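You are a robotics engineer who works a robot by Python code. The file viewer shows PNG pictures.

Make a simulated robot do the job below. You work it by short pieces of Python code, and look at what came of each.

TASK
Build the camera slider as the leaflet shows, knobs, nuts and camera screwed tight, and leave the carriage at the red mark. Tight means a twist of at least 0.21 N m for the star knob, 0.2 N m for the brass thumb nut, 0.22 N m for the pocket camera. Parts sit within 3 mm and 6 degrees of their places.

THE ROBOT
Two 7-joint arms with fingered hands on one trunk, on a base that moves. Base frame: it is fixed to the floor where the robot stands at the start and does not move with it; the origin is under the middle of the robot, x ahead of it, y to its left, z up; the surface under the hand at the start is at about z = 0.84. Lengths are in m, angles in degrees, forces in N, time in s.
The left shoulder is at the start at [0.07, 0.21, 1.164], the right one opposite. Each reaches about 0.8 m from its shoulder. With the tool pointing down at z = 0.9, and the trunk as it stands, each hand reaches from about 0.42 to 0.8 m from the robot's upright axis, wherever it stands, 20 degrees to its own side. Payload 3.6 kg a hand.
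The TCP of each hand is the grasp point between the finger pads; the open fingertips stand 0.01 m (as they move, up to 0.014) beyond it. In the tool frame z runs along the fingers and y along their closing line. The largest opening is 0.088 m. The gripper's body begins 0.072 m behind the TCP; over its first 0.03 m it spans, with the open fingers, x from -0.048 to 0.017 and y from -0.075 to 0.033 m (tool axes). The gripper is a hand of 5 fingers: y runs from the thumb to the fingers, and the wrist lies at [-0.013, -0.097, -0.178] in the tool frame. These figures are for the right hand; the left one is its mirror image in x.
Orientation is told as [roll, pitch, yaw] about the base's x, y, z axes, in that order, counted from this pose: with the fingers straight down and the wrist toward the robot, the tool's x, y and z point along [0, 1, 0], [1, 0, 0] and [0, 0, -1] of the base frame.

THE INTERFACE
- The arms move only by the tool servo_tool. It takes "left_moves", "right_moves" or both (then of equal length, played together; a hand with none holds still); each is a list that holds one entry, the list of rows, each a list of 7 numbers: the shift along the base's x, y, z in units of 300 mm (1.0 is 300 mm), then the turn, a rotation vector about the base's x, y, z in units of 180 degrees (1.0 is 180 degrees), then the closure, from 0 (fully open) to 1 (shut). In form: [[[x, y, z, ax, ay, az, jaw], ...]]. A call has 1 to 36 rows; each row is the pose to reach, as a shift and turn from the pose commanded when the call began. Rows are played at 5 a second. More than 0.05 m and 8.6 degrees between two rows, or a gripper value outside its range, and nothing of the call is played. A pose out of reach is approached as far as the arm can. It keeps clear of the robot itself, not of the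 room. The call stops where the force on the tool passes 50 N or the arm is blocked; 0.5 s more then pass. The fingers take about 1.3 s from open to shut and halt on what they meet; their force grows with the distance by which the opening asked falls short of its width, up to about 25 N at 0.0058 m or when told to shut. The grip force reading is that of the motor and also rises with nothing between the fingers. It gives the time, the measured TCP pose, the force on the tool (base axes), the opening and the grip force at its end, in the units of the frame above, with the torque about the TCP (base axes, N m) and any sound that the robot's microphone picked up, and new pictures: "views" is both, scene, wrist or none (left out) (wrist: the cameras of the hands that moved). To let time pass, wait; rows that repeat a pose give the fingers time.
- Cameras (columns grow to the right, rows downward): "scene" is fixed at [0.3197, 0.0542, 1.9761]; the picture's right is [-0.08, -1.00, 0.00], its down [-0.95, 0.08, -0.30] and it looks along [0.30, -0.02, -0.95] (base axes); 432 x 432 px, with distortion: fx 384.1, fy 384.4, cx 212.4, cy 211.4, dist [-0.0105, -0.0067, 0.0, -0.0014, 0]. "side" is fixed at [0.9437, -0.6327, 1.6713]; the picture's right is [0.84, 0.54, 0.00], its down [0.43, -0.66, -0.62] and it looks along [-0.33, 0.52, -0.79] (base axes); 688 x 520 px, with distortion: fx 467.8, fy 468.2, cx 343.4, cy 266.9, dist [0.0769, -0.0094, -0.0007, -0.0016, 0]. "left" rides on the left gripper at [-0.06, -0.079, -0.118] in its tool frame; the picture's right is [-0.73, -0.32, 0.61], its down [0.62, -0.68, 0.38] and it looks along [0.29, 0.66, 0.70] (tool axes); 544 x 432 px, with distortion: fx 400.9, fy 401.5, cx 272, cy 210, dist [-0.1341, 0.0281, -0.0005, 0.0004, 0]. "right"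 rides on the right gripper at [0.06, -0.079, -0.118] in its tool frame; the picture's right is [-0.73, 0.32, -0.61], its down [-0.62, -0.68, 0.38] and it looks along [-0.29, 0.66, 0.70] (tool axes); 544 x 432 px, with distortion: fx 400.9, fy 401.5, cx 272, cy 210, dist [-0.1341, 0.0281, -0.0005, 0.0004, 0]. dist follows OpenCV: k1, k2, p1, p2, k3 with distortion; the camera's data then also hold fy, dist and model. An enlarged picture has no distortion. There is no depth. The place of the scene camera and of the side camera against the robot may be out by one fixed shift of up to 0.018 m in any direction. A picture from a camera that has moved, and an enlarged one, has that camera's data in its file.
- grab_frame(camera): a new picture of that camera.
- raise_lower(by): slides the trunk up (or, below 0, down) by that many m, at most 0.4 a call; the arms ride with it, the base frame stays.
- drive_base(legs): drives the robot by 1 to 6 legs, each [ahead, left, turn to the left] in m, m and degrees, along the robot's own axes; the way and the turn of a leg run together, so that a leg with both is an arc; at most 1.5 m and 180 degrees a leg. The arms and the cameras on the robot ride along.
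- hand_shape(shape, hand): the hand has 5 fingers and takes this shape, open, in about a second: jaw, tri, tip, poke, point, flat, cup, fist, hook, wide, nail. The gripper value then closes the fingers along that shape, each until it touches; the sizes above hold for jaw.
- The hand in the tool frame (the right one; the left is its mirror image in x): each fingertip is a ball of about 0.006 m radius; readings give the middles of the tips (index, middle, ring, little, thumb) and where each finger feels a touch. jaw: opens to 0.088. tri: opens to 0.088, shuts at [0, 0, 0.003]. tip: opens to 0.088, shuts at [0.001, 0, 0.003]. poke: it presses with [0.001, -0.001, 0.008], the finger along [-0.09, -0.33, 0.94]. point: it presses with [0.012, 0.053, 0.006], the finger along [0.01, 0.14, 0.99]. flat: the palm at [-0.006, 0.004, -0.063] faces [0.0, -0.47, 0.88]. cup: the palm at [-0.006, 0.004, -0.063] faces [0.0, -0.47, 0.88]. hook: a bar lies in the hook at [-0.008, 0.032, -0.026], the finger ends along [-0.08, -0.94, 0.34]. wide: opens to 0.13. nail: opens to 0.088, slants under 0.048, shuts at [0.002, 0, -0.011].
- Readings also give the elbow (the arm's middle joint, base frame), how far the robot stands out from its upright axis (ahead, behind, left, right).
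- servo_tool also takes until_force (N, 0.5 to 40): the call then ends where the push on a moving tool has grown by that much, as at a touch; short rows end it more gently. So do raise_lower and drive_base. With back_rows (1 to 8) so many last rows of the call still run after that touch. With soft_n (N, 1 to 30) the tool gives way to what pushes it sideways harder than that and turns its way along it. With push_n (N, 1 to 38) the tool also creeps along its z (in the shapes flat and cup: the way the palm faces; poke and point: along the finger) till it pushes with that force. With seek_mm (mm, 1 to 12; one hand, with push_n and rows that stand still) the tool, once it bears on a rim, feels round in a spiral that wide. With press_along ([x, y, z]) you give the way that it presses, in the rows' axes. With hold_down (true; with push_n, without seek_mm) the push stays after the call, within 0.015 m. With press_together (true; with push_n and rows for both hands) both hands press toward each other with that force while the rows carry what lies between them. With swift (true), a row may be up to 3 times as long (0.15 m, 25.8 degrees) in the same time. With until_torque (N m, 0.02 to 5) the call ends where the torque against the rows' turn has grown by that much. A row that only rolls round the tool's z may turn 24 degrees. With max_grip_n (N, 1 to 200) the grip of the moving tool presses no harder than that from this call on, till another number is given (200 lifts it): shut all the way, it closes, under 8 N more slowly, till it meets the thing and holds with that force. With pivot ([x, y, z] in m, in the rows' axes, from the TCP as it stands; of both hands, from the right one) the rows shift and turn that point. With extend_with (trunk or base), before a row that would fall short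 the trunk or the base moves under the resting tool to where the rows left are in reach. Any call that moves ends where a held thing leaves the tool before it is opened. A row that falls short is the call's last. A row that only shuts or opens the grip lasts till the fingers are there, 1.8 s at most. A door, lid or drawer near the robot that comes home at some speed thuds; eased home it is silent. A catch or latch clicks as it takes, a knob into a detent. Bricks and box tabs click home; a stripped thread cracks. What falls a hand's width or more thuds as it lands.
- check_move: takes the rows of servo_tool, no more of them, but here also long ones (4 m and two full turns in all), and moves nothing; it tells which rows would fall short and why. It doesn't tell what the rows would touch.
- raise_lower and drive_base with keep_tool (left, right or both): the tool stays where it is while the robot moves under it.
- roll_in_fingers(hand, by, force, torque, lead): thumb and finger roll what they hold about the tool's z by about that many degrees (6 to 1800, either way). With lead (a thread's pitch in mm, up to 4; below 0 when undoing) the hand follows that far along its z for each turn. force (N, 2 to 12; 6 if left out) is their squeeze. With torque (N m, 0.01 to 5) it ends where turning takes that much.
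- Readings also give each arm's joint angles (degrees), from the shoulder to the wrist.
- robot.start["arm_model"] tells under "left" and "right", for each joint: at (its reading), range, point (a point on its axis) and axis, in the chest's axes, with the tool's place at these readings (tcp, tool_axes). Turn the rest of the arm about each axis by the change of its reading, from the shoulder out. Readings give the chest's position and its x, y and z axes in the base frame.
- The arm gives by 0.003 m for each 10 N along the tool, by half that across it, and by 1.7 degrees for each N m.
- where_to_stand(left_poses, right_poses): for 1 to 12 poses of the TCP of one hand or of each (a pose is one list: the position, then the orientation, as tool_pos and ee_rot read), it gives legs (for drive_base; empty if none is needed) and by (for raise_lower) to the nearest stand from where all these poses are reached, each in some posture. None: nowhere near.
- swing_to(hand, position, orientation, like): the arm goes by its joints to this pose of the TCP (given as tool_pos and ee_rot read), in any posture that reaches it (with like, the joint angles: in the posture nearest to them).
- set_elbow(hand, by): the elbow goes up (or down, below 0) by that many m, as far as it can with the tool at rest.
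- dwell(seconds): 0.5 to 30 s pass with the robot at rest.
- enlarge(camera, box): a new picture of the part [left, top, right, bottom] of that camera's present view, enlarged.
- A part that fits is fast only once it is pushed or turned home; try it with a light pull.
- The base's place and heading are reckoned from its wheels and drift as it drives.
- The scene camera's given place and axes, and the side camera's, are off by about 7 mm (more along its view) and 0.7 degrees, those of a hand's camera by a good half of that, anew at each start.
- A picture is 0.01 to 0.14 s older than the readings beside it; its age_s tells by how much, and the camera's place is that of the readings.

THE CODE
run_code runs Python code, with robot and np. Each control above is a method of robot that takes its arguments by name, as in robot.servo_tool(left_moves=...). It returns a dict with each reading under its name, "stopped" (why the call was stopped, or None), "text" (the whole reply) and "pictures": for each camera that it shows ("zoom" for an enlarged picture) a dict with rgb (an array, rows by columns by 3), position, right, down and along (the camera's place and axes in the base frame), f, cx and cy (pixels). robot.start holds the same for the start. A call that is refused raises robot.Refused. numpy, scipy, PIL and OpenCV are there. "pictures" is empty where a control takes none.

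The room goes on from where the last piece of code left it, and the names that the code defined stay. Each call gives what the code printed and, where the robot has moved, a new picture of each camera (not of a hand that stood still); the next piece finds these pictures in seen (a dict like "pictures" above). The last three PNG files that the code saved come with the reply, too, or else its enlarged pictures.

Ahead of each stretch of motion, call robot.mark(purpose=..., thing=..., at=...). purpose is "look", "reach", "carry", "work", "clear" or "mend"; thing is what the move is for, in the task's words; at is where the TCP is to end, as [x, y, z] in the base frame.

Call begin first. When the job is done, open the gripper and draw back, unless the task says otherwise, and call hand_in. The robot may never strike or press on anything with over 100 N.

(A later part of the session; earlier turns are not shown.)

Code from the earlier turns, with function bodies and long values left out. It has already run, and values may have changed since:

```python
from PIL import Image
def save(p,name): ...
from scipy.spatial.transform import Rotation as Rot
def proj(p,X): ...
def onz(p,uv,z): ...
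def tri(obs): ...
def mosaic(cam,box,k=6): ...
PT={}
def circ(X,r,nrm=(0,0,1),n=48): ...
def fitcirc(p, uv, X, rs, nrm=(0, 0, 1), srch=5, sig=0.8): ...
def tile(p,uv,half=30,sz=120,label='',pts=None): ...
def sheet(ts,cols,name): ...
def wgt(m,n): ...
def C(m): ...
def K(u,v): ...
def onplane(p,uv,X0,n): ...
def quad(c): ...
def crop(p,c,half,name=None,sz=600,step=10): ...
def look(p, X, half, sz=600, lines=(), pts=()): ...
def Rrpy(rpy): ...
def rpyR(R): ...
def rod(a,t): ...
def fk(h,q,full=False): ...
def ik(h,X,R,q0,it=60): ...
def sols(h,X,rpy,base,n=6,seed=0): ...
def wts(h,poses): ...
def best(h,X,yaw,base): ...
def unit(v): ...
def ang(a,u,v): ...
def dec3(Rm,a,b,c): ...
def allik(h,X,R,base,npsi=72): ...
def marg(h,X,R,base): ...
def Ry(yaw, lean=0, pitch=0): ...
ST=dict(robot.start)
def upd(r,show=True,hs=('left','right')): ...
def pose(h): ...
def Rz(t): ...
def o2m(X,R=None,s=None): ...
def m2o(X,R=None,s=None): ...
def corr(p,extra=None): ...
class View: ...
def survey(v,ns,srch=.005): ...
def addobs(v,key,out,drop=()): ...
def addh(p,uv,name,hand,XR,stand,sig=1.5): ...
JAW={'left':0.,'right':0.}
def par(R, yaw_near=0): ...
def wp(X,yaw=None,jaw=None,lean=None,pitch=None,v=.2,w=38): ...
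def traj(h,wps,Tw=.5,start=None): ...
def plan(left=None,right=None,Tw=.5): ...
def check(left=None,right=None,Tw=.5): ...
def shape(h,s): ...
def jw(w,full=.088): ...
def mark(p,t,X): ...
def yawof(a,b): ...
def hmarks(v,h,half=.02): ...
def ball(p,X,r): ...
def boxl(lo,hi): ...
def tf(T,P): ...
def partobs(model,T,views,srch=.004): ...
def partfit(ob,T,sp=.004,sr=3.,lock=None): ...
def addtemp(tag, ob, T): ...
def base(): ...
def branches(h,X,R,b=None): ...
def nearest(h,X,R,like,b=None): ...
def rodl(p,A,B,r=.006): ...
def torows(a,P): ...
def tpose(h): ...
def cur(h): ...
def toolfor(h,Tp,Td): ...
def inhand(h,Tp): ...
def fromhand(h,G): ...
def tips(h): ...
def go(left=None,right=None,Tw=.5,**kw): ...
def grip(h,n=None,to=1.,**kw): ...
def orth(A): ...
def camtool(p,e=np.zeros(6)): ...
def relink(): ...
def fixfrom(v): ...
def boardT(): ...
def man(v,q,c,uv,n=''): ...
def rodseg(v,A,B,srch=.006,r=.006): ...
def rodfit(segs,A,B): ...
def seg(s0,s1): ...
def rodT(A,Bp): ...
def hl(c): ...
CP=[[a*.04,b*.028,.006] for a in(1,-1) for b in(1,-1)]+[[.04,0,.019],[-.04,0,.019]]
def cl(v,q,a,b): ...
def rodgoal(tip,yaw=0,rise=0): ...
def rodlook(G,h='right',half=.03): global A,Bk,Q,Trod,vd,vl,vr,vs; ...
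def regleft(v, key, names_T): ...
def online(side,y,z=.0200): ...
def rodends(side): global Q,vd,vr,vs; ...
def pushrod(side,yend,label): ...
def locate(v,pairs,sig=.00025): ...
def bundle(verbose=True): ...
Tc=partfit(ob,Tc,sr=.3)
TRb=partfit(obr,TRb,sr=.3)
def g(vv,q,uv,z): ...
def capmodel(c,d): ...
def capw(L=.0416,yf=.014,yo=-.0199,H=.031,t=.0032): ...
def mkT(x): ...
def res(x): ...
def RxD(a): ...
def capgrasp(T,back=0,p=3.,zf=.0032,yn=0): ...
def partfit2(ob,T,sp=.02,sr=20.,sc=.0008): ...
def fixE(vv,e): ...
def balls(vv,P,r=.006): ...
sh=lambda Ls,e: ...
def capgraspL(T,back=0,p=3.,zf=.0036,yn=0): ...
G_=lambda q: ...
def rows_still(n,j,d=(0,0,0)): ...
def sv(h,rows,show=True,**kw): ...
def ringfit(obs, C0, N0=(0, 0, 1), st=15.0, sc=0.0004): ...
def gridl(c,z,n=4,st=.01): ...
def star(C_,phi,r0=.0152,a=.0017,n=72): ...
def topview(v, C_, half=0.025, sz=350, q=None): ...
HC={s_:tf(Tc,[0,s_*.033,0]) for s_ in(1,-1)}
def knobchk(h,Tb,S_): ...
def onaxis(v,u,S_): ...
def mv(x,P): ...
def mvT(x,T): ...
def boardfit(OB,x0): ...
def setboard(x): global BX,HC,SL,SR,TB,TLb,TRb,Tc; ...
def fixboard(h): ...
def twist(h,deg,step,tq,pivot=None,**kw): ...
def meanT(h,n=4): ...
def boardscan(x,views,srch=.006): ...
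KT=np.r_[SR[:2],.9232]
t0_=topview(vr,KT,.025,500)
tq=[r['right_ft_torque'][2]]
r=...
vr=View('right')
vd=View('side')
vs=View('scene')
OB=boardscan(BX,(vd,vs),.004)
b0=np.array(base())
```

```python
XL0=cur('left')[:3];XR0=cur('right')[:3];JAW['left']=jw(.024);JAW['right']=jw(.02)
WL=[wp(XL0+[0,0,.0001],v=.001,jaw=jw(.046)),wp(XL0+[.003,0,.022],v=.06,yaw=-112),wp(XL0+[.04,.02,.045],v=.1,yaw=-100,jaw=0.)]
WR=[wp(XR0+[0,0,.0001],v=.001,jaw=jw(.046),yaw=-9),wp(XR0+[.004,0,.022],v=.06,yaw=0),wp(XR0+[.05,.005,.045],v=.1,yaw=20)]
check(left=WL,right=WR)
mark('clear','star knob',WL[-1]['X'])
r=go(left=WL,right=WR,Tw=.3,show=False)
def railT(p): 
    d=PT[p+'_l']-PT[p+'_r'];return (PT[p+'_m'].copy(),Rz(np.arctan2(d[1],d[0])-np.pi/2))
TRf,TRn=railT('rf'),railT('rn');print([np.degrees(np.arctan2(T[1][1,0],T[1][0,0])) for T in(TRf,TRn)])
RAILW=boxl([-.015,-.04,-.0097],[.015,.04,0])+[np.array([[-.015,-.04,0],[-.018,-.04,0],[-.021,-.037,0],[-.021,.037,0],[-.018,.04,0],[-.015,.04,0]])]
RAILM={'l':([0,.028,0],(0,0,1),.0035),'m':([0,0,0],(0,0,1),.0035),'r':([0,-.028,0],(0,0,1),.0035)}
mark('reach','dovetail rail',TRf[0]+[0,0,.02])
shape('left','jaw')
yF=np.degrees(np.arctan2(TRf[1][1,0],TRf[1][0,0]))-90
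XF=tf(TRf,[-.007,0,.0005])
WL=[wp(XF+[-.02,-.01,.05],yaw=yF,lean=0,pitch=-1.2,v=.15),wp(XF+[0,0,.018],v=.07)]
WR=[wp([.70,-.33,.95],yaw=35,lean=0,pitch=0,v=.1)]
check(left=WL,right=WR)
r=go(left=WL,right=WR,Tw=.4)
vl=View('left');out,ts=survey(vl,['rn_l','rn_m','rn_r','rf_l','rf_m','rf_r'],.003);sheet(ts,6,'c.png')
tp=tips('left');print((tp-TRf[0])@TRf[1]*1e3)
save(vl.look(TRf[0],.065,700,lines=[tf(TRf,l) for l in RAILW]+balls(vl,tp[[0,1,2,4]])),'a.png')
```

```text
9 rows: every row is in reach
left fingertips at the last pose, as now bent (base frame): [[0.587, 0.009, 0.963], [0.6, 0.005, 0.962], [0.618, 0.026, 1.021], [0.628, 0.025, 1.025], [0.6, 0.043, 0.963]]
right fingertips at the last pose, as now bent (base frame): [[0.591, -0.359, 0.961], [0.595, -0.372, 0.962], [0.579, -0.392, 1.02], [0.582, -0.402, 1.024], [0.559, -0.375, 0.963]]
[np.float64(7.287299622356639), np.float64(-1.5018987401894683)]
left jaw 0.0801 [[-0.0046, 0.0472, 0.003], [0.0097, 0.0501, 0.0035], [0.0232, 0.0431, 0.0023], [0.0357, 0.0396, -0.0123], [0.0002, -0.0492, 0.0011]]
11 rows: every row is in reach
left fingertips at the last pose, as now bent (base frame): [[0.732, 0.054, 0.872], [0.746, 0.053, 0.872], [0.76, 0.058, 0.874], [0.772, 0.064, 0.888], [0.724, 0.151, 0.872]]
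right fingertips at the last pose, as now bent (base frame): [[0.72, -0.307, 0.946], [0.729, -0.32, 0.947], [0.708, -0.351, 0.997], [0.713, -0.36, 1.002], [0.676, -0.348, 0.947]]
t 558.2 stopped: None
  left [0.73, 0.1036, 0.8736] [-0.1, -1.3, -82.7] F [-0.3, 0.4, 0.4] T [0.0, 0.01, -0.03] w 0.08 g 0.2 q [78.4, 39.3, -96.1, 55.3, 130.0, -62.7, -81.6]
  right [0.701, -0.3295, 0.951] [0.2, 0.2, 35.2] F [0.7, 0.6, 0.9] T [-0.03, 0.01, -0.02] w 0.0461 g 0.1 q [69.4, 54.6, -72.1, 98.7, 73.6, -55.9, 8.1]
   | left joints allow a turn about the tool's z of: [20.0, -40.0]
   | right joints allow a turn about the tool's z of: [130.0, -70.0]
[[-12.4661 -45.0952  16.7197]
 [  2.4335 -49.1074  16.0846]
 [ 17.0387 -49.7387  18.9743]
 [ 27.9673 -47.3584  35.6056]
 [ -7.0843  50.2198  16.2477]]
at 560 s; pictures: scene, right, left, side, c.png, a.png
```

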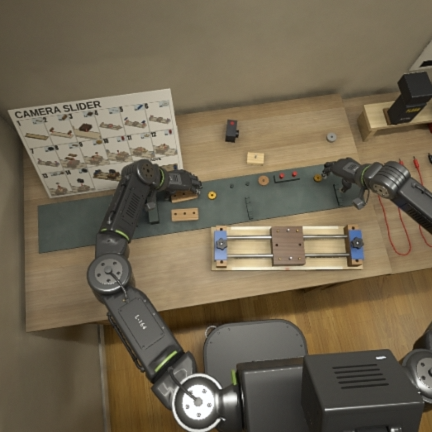

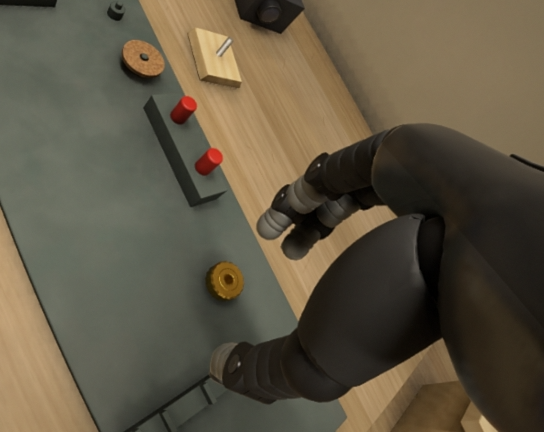

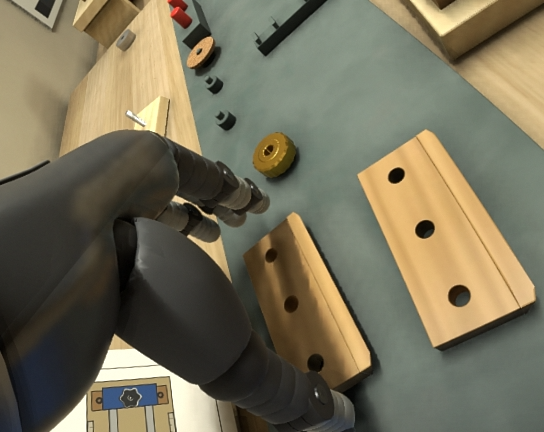

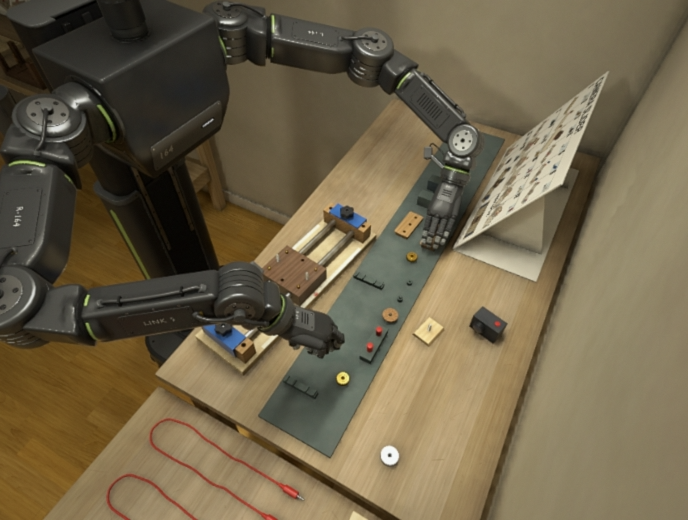

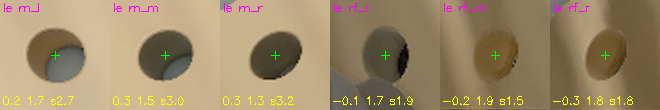

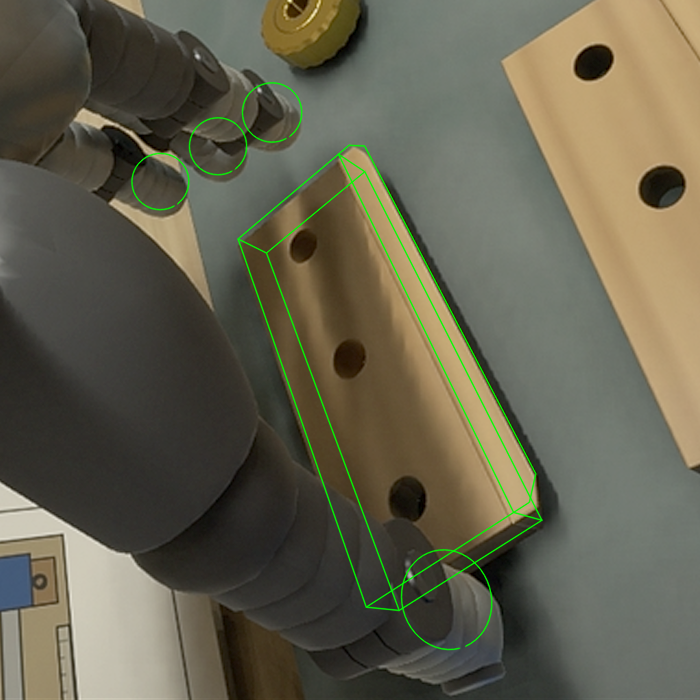

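```python
locate(vl,[(n,out[n]) for n in out]);tp=tips('left');d=(tp-TRf[0])@TRf[1];print(d*1e3)
yc=(max(d[0,1],d[1,1])+d[4,1])/2
X,R=tpose('left');Xg=X+TRf[1]@np.array([-.0085-d[4,0],-yc,0]);Xg[2]=.8556
mark('reach','dovetail rail',Xg)
r=go(left=[wp(Xg+[0,0,.011],v=.025),wp(Xg,v=.025)],Tw=.3,until_force=3)
vl=View('left');out,ts=survey(vl,['rn_l','rn_m','rn_r','rf_m','rf_r'],.003);locate(vl,[(n,out[n]) for n in out]);tp=tips('left');d=(tp-TRf[0])@TRf[1];print(d*1e3,r.get('left_touch'))
if not r['stopped']:
    r=grip('left',12)
vl=View('left');save(vl.look(TRf[0],.065,700,lines=[tf(TRf,l) for l in RAILW]),'a.png')
```

```text
res mm [[-0.0, -0.08], [-0.03, -0.0], [-0.12, 0.08], [-0.01, 0.17], [0.06, -0.18], [0.09, -0.07]]
left true-read [ 1.2 -0.1 -0.6] true [0.7312 0.1035 0.873 ]
[[-11.6218 -44.3097  16.14  ]
 [  3.2742 -48.3364  15.5115]
 [ 17.8781 -48.9795  18.4052]
 [ 28.8048 -46.5978  35.0375]
 [ -6.1499  50.9998  15.6024]]
t 562.3 stopped: None
  left [0.729, 0.0985, 0.8561] [-0.1, -1.3, -82.7] F [0.6, -0.5, 0.1] T [0.01, 0.02, 0.0] w 0.08 g 0.0 q [76.4, 38.6, -95.6, 55.0, 129.5, -61.1, -82.1]
   | left joints allow a turn about the tool's z of: [20.0, -40.0]
res mm [[0.08, -0.12], [0.04, -0.06], [-0.17, -0.01], [0.13, -0.03], [-0.19, 0.21]]
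left true-read [-0.5 -0.7 -0. ] true [0.7285 0.0978 0.8561]
[[-15.4308 -51.3628  -0.7161]
 [ -0.1363 -53.6102  -1.4875]
 [ 14.4662 -54.2755   1.4081]
 [ 25.3925 -51.9316  18.0461]
 [ -9.4388  45.7372  -1.252 ]] None
t 564.6 stopped: None
  left [0.7292, 0.0984, 0.8573] [-0.1, -1.3, -82.7] F [0.0, 0.4, 1.1] T [-0.04, -0.02, -0.01] w 0.0772 g 12.6 q [76.5, 38.7, -95.6, 55.0, 129.5, -61.2, -82.1]
   | left_mean force: [0.21, 0.14, 0.53]
   | left_touch: [[-0.0048, 0.0401, 0.0029], [0.0092, 0.04, 0.0028], [0.0234, 0.039, 0.0029], -, [-0.0001, -0.0397, 0.002]]
   | right_mean force: [0.1, -0.01, -0.23]
   | left joints allow a turn about the tool's z of: [20.0, -40.0]
   tips [[-0.0051, 0.0438, 0.0038], [0.0098, 0.0439, 0.0029], [0.0228, 0.0431, -0.0002], [0.0358, 0.0427, -0.0128], [-0.0002, -0.0443, 0.003]]
at 565 s; pictures: scene, left, side, a.png
```

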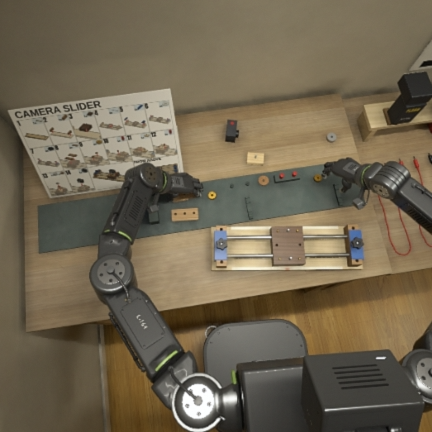

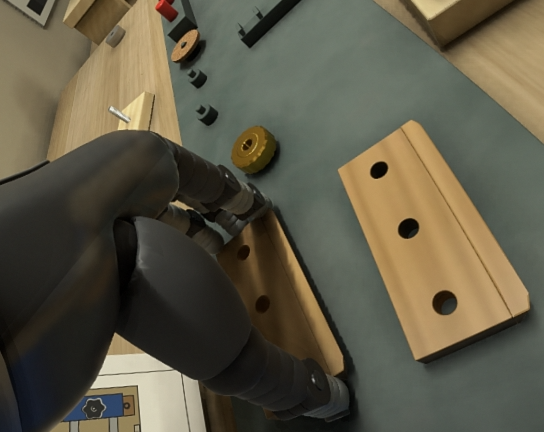

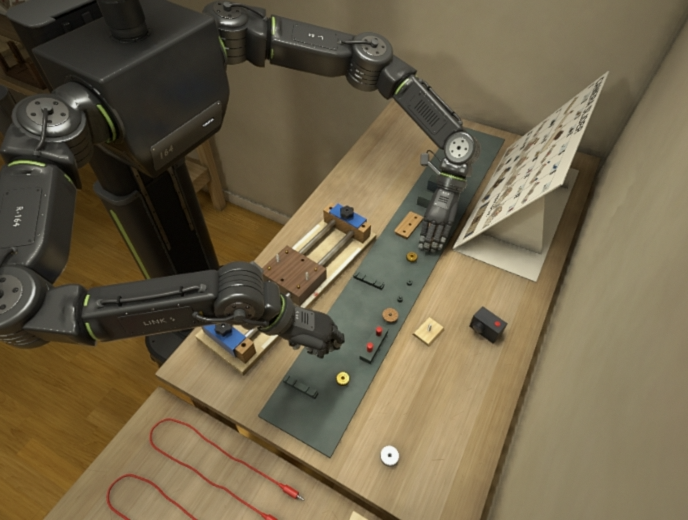

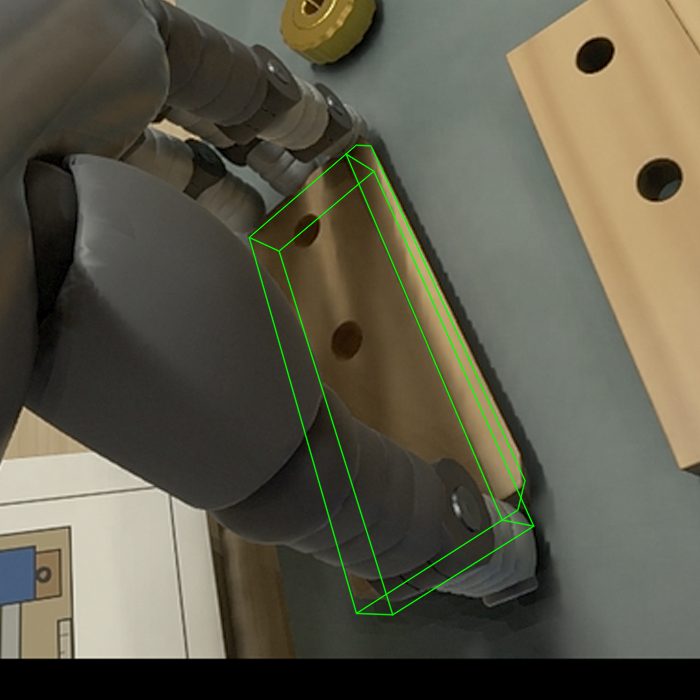

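```python
out,ts=survey(vl,['rn_l','rn_m','rn_r'],.003);locate(vl,[(n,out[n]) for n in out])
Tg=(TRf[0]+TRf[1]@np.array([0,-.0035,0]),TRf[1])
ob,ts=partobs({k:RAILM[k] for k in'mr'},Tg,[vl],.003);sheet(ts,2,'c.png')
P_=[onz(vl.c(),o[2],TRf[0][2]) for o in ob];d=P_[0]-P_[1];Tg=(P_[0],Rz(np.arctan2(d[1],d[0])-np.pi/2));print(Tg[0],np.degrees(np.arctan2(d[1],d[0]))-90,np.linalg.norm(d))
Grail=inhand('left',Tg)
RT=.0097
def railgoal(side,dz): return (tf(Tc,[side*.04,0,RT+dz]),Tc[1]@Rz(0 if side>0 else np.pi))
Xn,o=toolfor('left',Tg,railgoal(1,.026));print(Xn,o)
X0=cur('left')[:3]
W=[wp(X0+[0,0,.025],v=.06),wp(X0+[-.02,-.04,.085],v=.15),wp(Xn+[.015,.04,.025],v=.17,**o),wp(Xn+[0,0,.012],v=.1),wp(Xn,v=.05)]
check(left=W)
mark('carry','dovetail rail',Xn)
r=go(left=W,Tw=.4)
vl=View('left');vd=View('side');vs=View('scene');vr=View('right');Tn=fromhand('left',Grail)
ob,ts=partobs(RAILM,Tn,[vl,vd,vs],.003);sheet(ts,5,'c.png')
L_=[tf(Tn,l) for l in RAILW]+[circ(p,.002) for p in tf(Tc,CP)]
Image.fromarray(np.hstack([G_(w.look(Tn[0]-[0,0,.015],.06,700,lines=L_)) for w in(vl,vd)]).astype(np.uint8)).save('a.png')
```

```text
res mm [[0.01, -0.1], [0.02, -0.01], [-0.08, 0.1]]
left true-read [-0.9 -0.1 -0. ] true [0.7283 0.0983 0.8573]
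[0.7387 0.0998 0.8552] 7.427033044313447 0.027996958267173157
[ 0.5717 -0.187   0.9349] {'yaw': np.float64(-94.57150702882765), 'lean': np.float64(-0.12449869759275084), 'pitch': np.float64(-1.3217464940830626)}
18 rows: every row is in reach
left fingertips at the last pose, as now bent (base frame): [[0.564, -0.232, 0.931], [0.578, -0.232, 0.932], [0.592, -0.232, 0.935], [0.605, -0.232, 0.948], [0.576, -0.144, 0.93]]
t 566.0 stopped: stopped in row 5 (left hand): the held thing left the tool; the commanded pose is now the measured one
  left [0.728, 0.0955, 0.879] [-0.1, -1.3, -82.7] F [-0.1, 0.3, 0.2] T [0.02, 0.01, -0.03] w 0.0411 g 0.1 q [79.9, 40.5, -97.4, 59.1, 129.9, -61.1, -79.2]
   | left joints allow a turn about the tool's z of: [20.0, -40.0]
   | stopped in row 5 (left hand): the held thing left the tool; the commanded pose is now the measured one
at 567 s; pictures: scene, left, side, c.png, a.png
```

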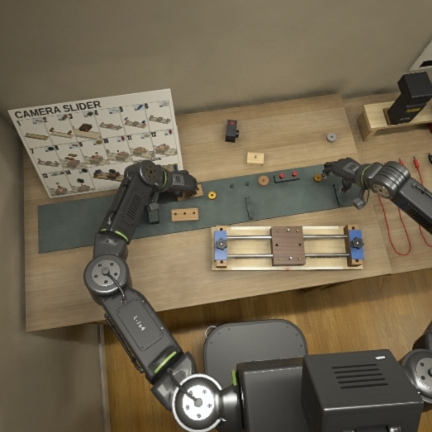

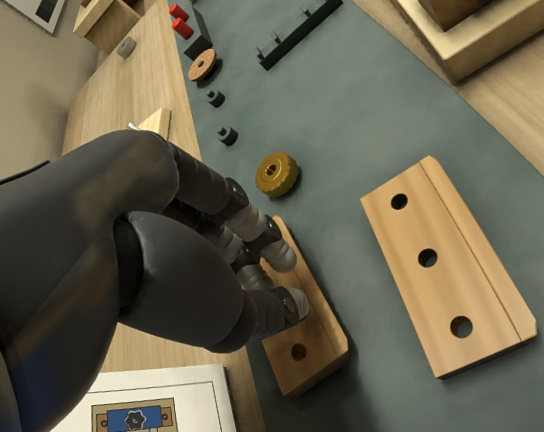

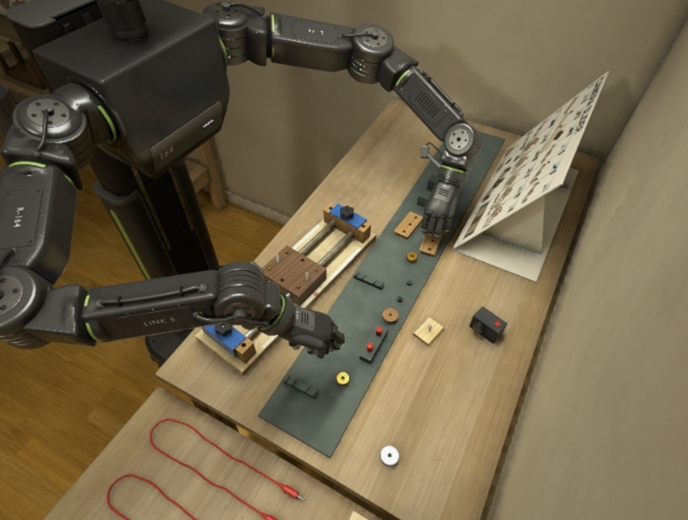

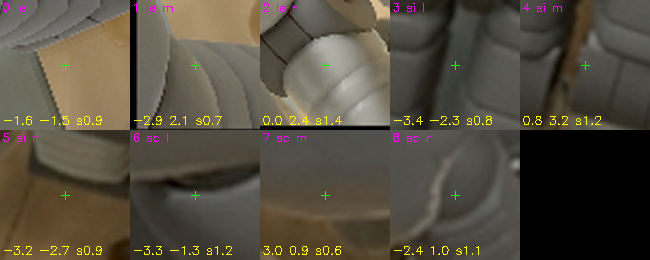

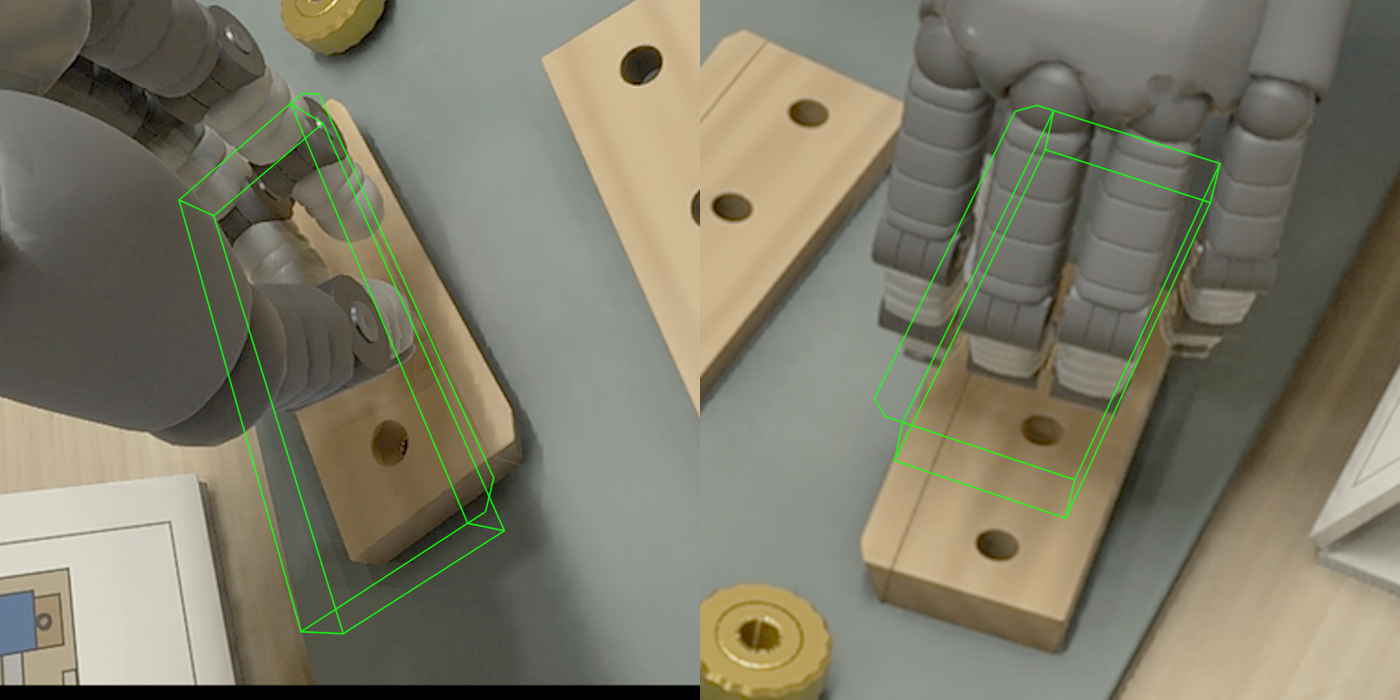

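```python
out,ts=survey(vl,['rn_l','rn_m','rn_r'],.003);locate(vl,[(n,out[n]) for n in out])
Tg=(TRf[0]+[.003,-.012,0],TRf[1])
ob,ts=partobs(RAILM,Tg,[vl,vd],.007);sheet(ts,6,'c.png')
for o in ob: print(o[0].cam,o[3],onz(o[0].c(),o[2],TRf[0][2]))
```

```text
res mm [[0.01, -0.09], [0.04, -0.0], [0.01, 0.16]]
left true-read [-1.7  0.3  0. ] true [0.7263 0.0958 0.879 ]
left l [0.7389 0.1131 0.8552]
left m [0.7372 0.0896 0.8552]
left r [0.7494 0.0596 0.8552]
side l [0.7362 0.1087 0.8552]
side m [0.7435 0.0855 0.8552]
side r [0.7484 0.058  0.8552]
at 567 s; pictures: c.png
```

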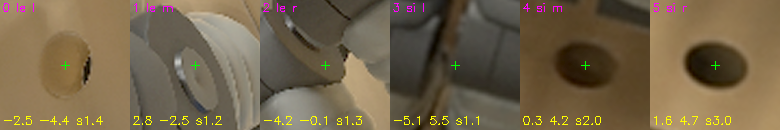

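```python
TRf=(np.array([.7436,.0856,.8552]),Rz(np.radians(9.9)));yF=9.9-90
XF=tf(TRf,[.0015,-.0012,0])
mark('mend','dovetail rail',XF)
JAW['left']=jw(.041)
r=go(left=[wp(XF+[0,0,.02],yaw=yF,lean=0,pitch=-1,jaw=0.,v=.05),wp(XF+[0,0,.0115],v=.03)],Tw=.3,hold=1,show=False)
def railhover(T,marks):
    vl=View('left');out,ts=survey(vl,marks,.004);locate(vl,[(n,out[n]) for n in out]);d=(tips('left')-T[0])@T[1];print((d*1e3).round(1));return vl,d
vl,d=railhover(TRf,['rn_l','rn_m','rn_r'])
save(vl.look(TRf[0],.065,700,lines=[tf(TRf,l) for l in RAILW]+balls(vl,tips('left')[[0,1,2,4]])),'a.png')
```

```text
res mm [[0.08, -0.01], [0.03, -0.02], [-0.07, -0.04]]
left true-read [-0.1 -0.5 -0.5] true [0.7457 0.0839 0.8661]
[[ -2.9 -50.7  10.7]
 [ 11.8 -50.8   8.9]
 [ 24.4 -51.6  11.9]
 [ 38.1 -48.5  27.9]
 [  2.5  48.2   8.7]]
at 570 s; pictures: scene, left, side, a.png
```

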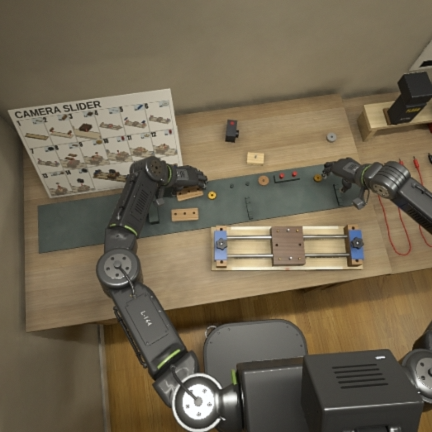

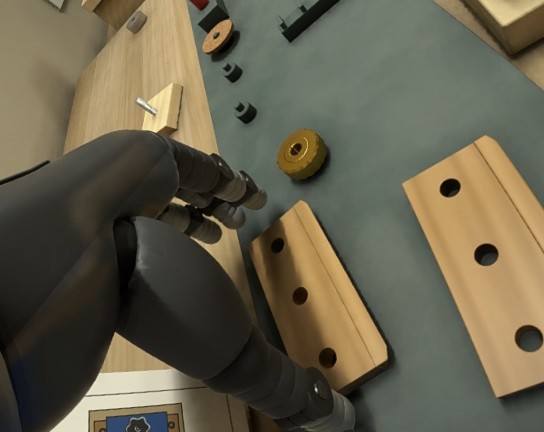

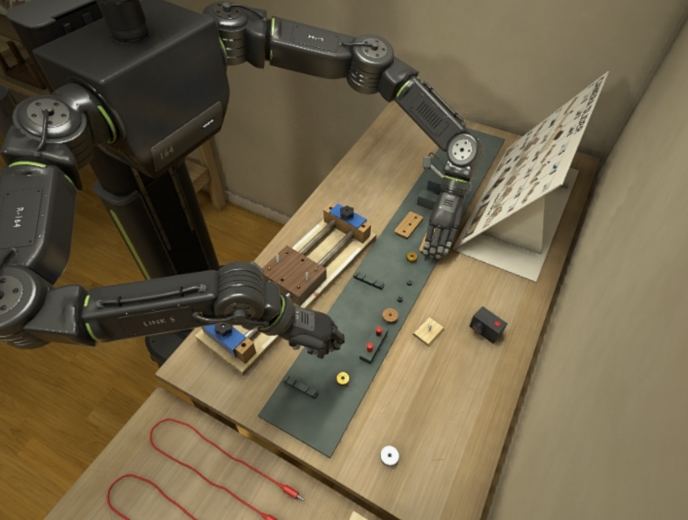

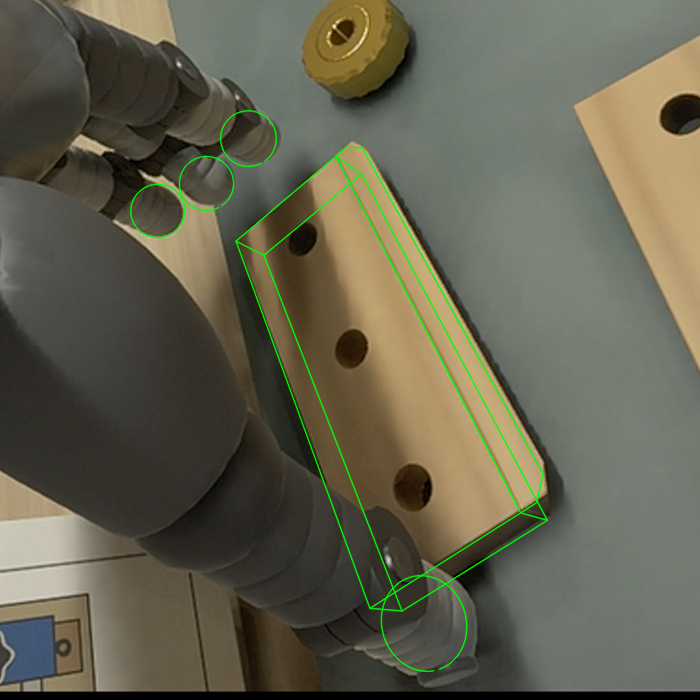

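```python
X0=cur('left')[:3]+TRf[1]@np.array([-.001,.001,0]);Xg=np.r_[X0[:2],.856]
r=go(left=[wp(Xg,v=.025)],Tw=.3,until_force=3,show=False);print(r['stopped'])
r=sv('left',rows_still(5,0.),push_n=3)
vl,d=railhover(TRf,['rn_l','rn_m','rn_r'])
if d[[0,1,4],2].max()<-.002:
    r=sv('left',rows_still(4,1.),push_n=3,max_grip_n=9)
    vl,d=railhover(TRf,['rn_l','rn_m','rn_r'])
save(vl.look(TRf[0],.065,700,lines=[tf(TRf,l) for l in RAILW]+balls(vl,tips('left')[[0,1,2,4]])),'a.png')
```

```text
None
t 575.0 stopped: None
  left [0.7452, 0.0863, 0.8543] [0.2, -1.3, -80.0] F [0.5, 1.4, 4.5] T [-0.13, -0.08, 0.05] w 0.0806 g 0.1 q [76.5, 35.0, -95.7, 50.7, 129.6, -59.9, -80.4]
   | left_mean force: [0.3, 0.49, 1.48]
   | left_touch: [-, [0.008, 0.0529, 0.0103], -, -, [-0.0006, -0.0513, 0.0066]]
   | right_mean force: [0.13, 0.29, -0.11]
   | left joints allow a turn about the tool's z of: [20.0, -40.0]
res mm [[0.02, -0.09], [0.05, -0.05], [-0.03, 0.08]]
left true-read [-0.5 -1.1  0.5] true [0.7447 0.0852 0.8548]
[[ -3.5 -49.2  -0.4]
 [  9.7 -50.2  -2.6]
 [ 23.8 -50.    0.9]
 [ 37.7 -48.1  16.4]
 [  1.7  49.7  -2.8]]
at 576 s; pictures: scene, left, side, a.png
```

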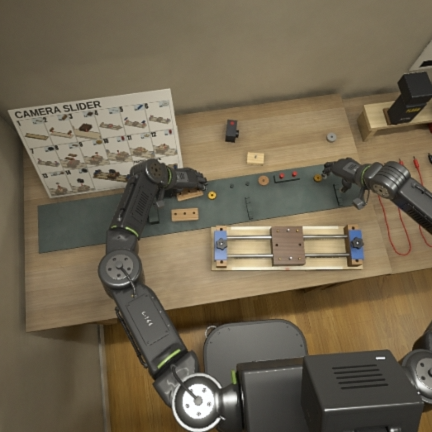

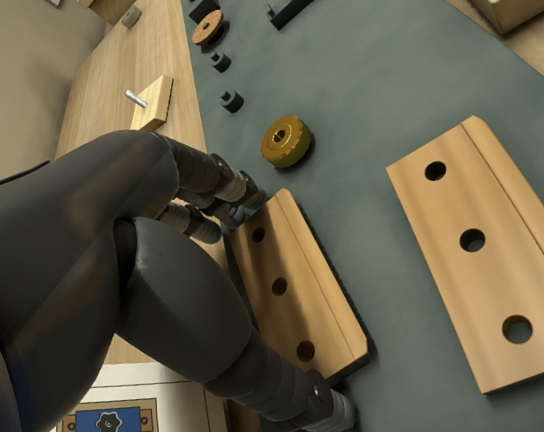

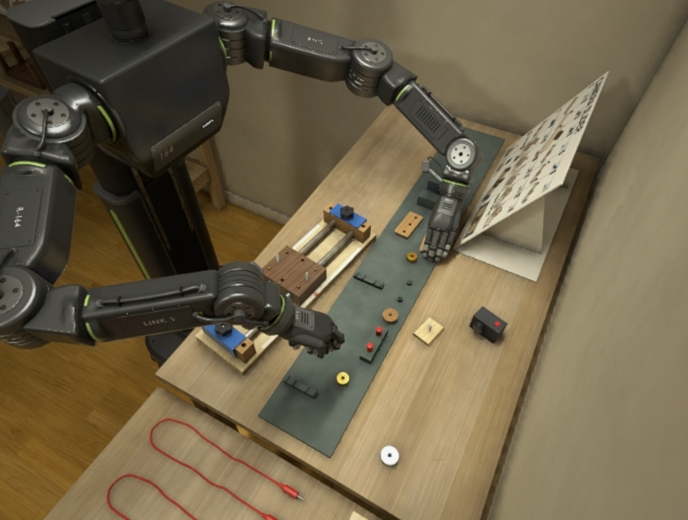

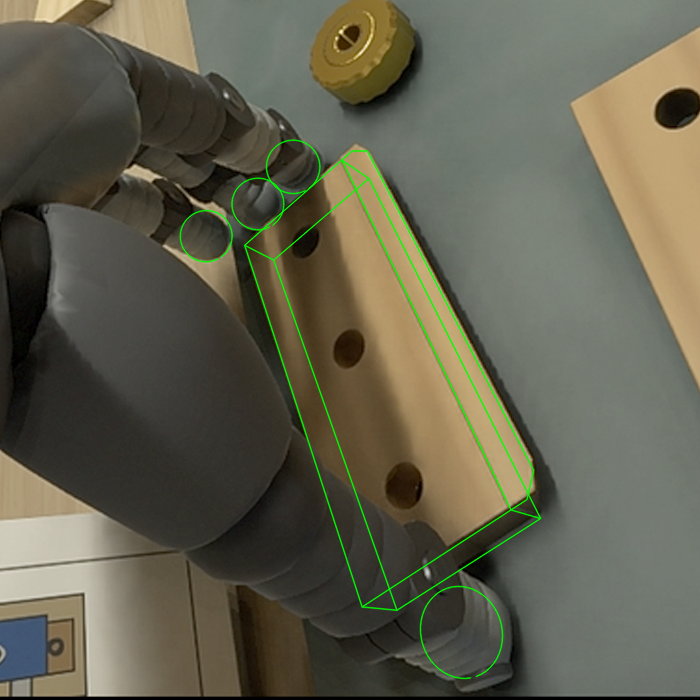

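```python
r=sv('left',rows_still(4,1.),push_n=3,max_grip_n=8);print(ST['left_fingertips'])
vl,d=railhover(TRf,['rn_l','rn_m','rn_r'])
X0=cur('left')[:3]
mark('carry','dovetail rail',X0+[0,0,.006])
r=go(left=[wp(X0+[0,0,.006],v=.012)],Tw=.3)
vl=View('left');vd=View('side');out,ts=survey(vl,['rn_l','rn_m','rn_r'],.004);locate(vl,[(n,out[n]) for n in out])
Tg=(TRf[0]+[0,0,.005],TRf[1]);ob,ts=partobs(RAILM,Tg,[vl,vd],.003);sheet(ts,6,'c.png')
Image.fromarray(np.hstack([G_(w.look(Tg[0],.06,700,lines=[tf(Tg,l) for l in RAILW])) for w in(vl,vd)]).astype(np.uint8)).save('a.png')
```

```text
t 579.3 stopped: None
  left [0.7451, 0.0845, 0.8551] [0.1, -0.9, -80.1] F [-0.3, -0.6, 3.1] T [0.12, 0.01, 0.04] w 0.0736 g 8.2 q [76.7, 35.0, -95.9, 51.0, 129.3, -60.0, -80.0]
   | left_mean force: [-0.2, 0.63, 3.86]
   | left_touch: [[-0.0061, 0.0412, 0.0012], [0.0092, 0.0405, 0.0032], -, -, [-0.0003, -0.0413, 0.0026]]
   | right_mean force: [0.31, 0.05, 0.0]
   | left joints allow a turn about the tool's z of: [20.0, -40.0]
[[-0.0046, 0.0436, 0.0035], [0.0097, 0.0453, 0.0025], [0.0235, 0.039, -0.0003], [0.0364, 0.0392, -0.0117], [-0.0002, -0.0425, 0.0016]]
res mm [[0.1, 0.03], [0.03, -0.04], [-0.06, 0.01]]
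left true-read [-1.   0.4 -0.2] true [0.7441 0.0849 0.8549]
[[ -4.2 -44.5  -3.1]
 [ 10.1 -46.2  -2.1]
 [ 23.9 -39.8   0.7]
 [ 36.7 -39.8  12.1]
 [  0.2  41.7  -2.6]]
t 580.4 stopped: None
  left [0.745, 0.0841, 0.8593] [0.1, -1.1, -80.2] F [-0.5, 0.0, -0.5] T [-0.01, 0.0, 0.02] w 0.0737 g 8.7 q [77.1, 35.4, -95.7, 51.6, 129.1, -60.2, -79.5]
   | left_touch: [[-0.0062, 0.0418, 0.0006], [0.0083, 0.0424, 0.0029], -, -, [0.0, -0.0394, 0.0019]]
   | left joints allow a turn about the tool's z of: [20.0, -40.0]
res mm [[0.08, -0.03], [-0.01, -0.05], [-0.1, 0.02]]
left true-read [-0.5  0.6 -0.3] true [0.7445 0.0847 0.859 ]
at 580 s; pictures: scene, left, side, c.png, a.png
```

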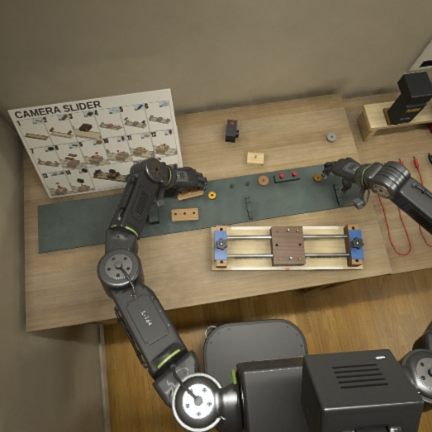

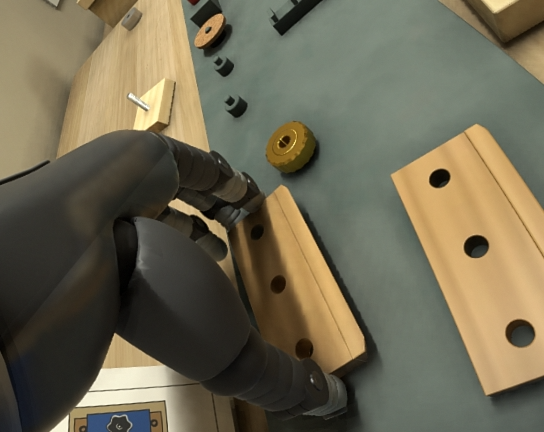

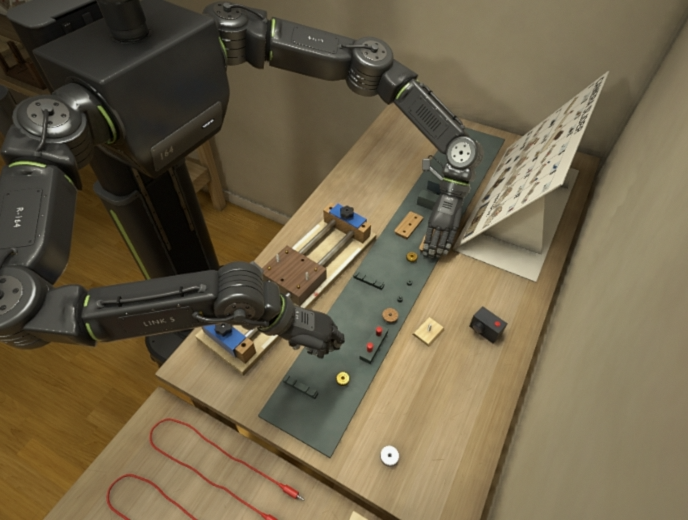

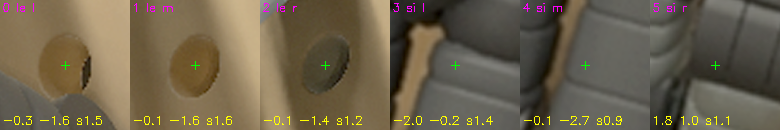

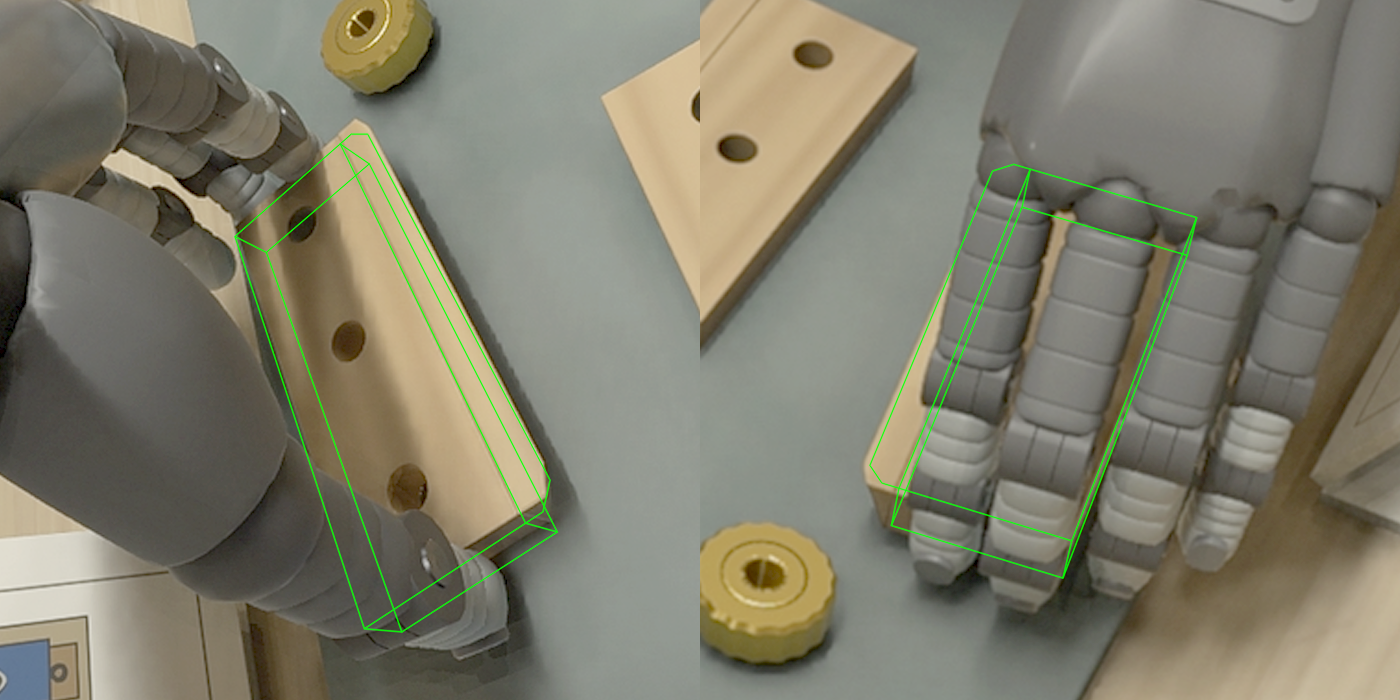

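```python
def railfit(v,T):
    # three holes seen from the hand camera + lip corners give the pose; roll about the long axis is taken from the prior
    ob,ts=partobs(RAILM,T,[v],.003);return ob,ts
Tg=partfit([o for o in ob if o[0] is vl],(TRf[0]+[0,-.001,.004],TRf[1]),.002,1.5)
Grail=inhand('left',Tg);print(Grail[0]*1e3)
Xn,o=toolfor('left',Tg,railgoal(1,.026));print(Xn,o)
X0=cur('left')[:3]
W=[wp(X0+[0,0,.02],v=.05),wp(X0+[-.03,-.06,.07],v=.13),wp(Xn+[.03,.04,.022],v=.15,**o),wp(Xn+[0,0,.012],v=.1),wp(Xn,v=.05)]
mark('carry','dovetail rail',Xn)
r=go(left=W,Tw=.4)
vl=View('left');vd=View('side');vs=View('scene');vr=View('right');Tn=fromhand('left',Grail)
ob,ts=partobs(RAILM,Tn,[vl,vd,vs],.003);sheet(ts,5,'c.png')
L_=[tf(Tn,l) for l in RAILW]+[circ(p,.002) for p in tf(Tc,CP)]
QA=[w.look(Tn[0]-[0,0,.015],.06,700,lines=L_) for w in(vl,vd)]
Image.fromarray(np.hstack([G_(q) for q in QA]).astype(np.uint8)).save('a.png')
```

```text
part at [0.7436 0.0838 0.86  ] rpy [-0.08 -0.    9.77] res {'lel': [0.03, -0.04], 'lem': [-0.05, 0.07], 'ler': [0.03, -0.02]}
[-1.0637  0.7511 -0.9133]
[ 0.5833 -0.187   0.9318] {'yaw': np.float64(-94.44009220157778), 'lean': np.float64(0.08720805262071149), 'pitch': np.float64(-0.9129418770625269)}
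t 585.1 stopped: None
  left [0.5839, -0.187, 0.9325] [0.1, -0.8, -94.3] F [-0.1, -0.2, 0.6] T [0.02, -0.02, -0.01] w 0.0734 g 7.9 q [89.5, 22.6, -102.9, 96.5, 105.9, -42.2, -29.5]
   | left_touch: [[-0.0056, 0.0413, 0.0017], [0.0086, 0.0413, 0.003], -, -, [-0.0005, -0.0392, 0.0009]]
   | left joints allow a turn about the tool's z of: [70.0, -10.0]
at 585 s; pictures: scene, left, side, c.png, a.png
```

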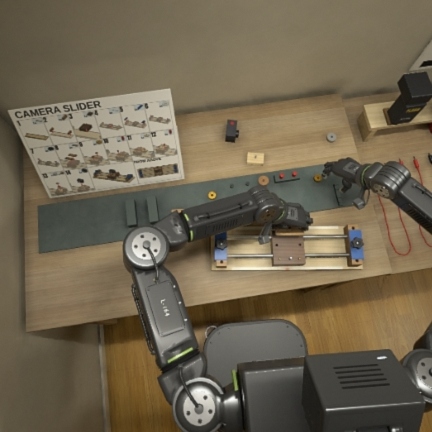

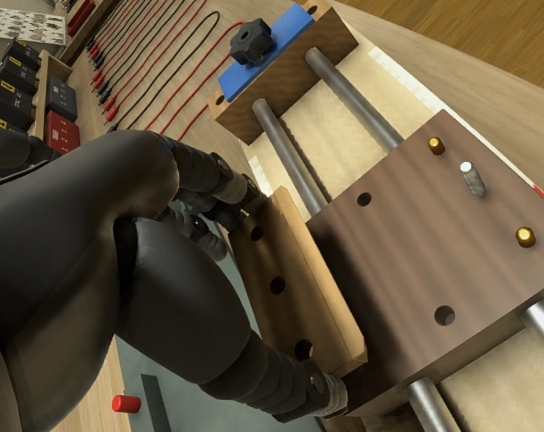

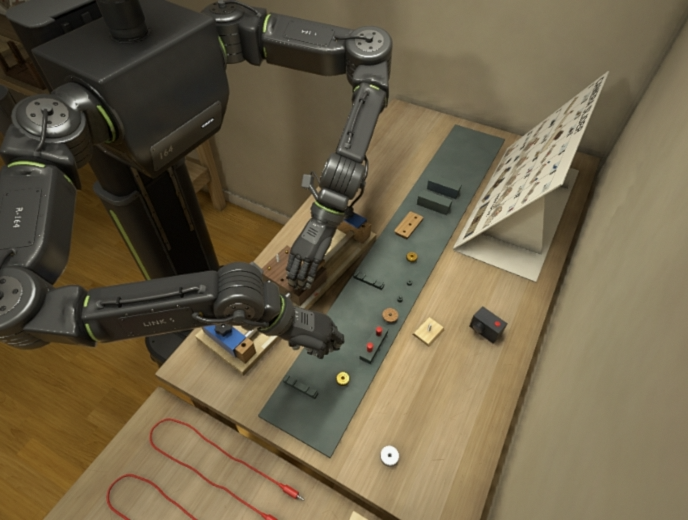

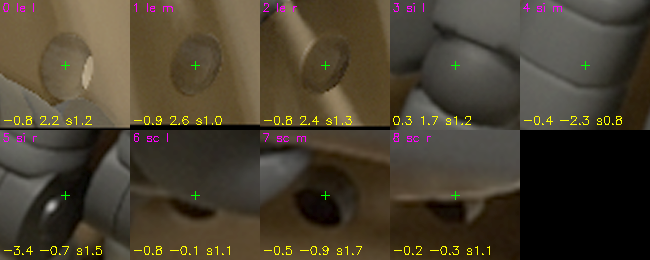

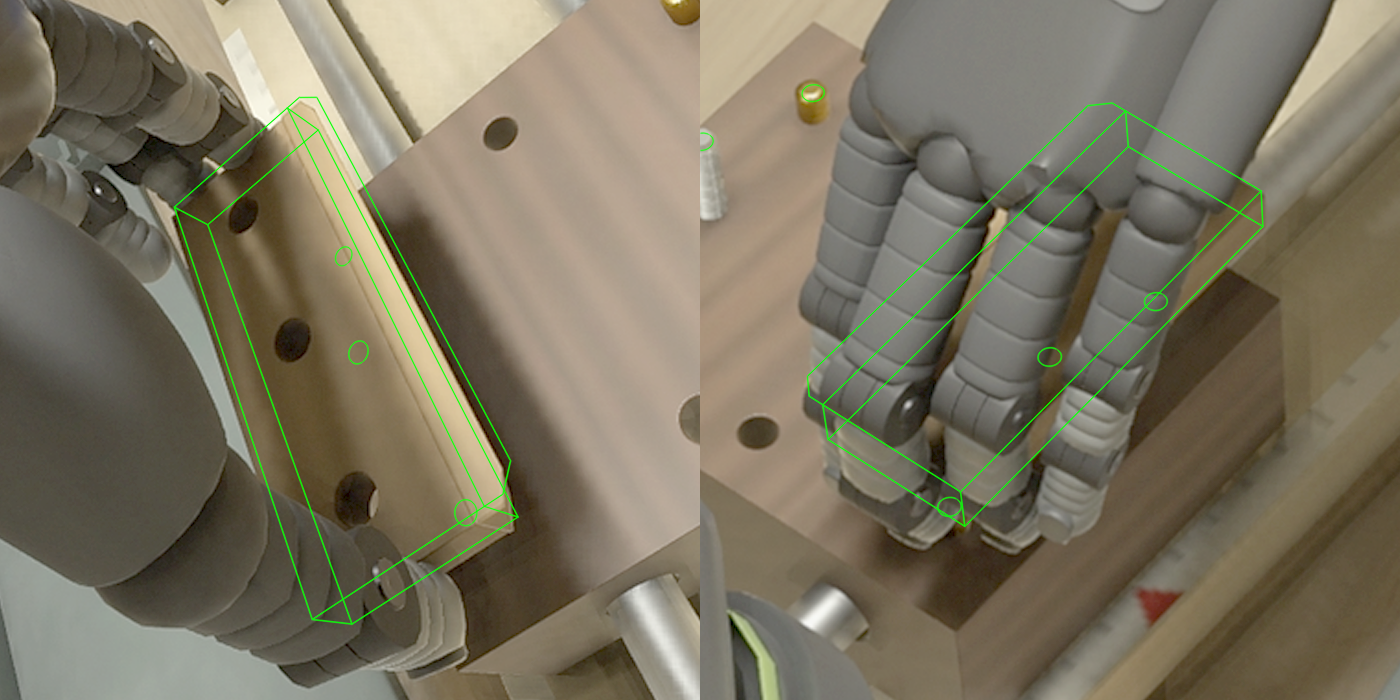

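```python
def fixcar(h,extra=()):
    v=View(h);P_=[(HC[1],.0035),(HC[-1],.0035)]+list(extra)
    locate(v,[(p,v.fit(p,r_,.004)[0]) for p,r_ in P_ if v.inside(p,8)]);return v
vl=fixcar('left',[(tf(TRb,[-.047,0,0]),.0045)])
Tn=fromhand('left',Grail);ob1,ts=partobs(RAILM,Tn,[vl],.003);ob2=[o for o in ob if o[0].cam=='scene' and o[3]=='m']
T7=partfit(ob1+ob2,Tn,.002,1.5)
Tdes=railgoal(1,.026);print('rail-goal in carriage axes',Tc[1].T@(T7[0]-Tdes[0])*1e3,Rot.from_matrix(Tdes[1].T@T7[1]).as_rotvec(degrees=True))
L_=[tf(T7,l) for l in RAILW]+[circ(p,.002) for p in tf(Tc,CP)]+[circ(tf(T7,[0,y_,0]),.0035) for y_ in(-.028,0,.028)]
Image.fromarray(np.hstack([G_(w.look(Tn[0]-[.02,0,.01],.07,700,lines=L_)) for w in(vl,vs)]).astype(np.uint8)).save('a.png')
```

```text
res mm [[-0.15, 0.1], [0.19, -0.2]]
left true-read [ 0.2  0.4 -0.2] true [ 0.5841 -0.1866  0.9323]
part at [ 0.5836 -0.1873  0.9329] rpy [ 0.16  0.04 -4.02] res {'lel': [-0.0, 0.06], 'lem': [0.09, -0.23], 'ler': [-0.01, 0.04], 'scm': [-0.07, -0.12]}
rail-goal in carriage axes [1.4339 0.5087 0.104 ] [0.1129 0.0441 0.4047]
at 585 s; pictures: a.png
```

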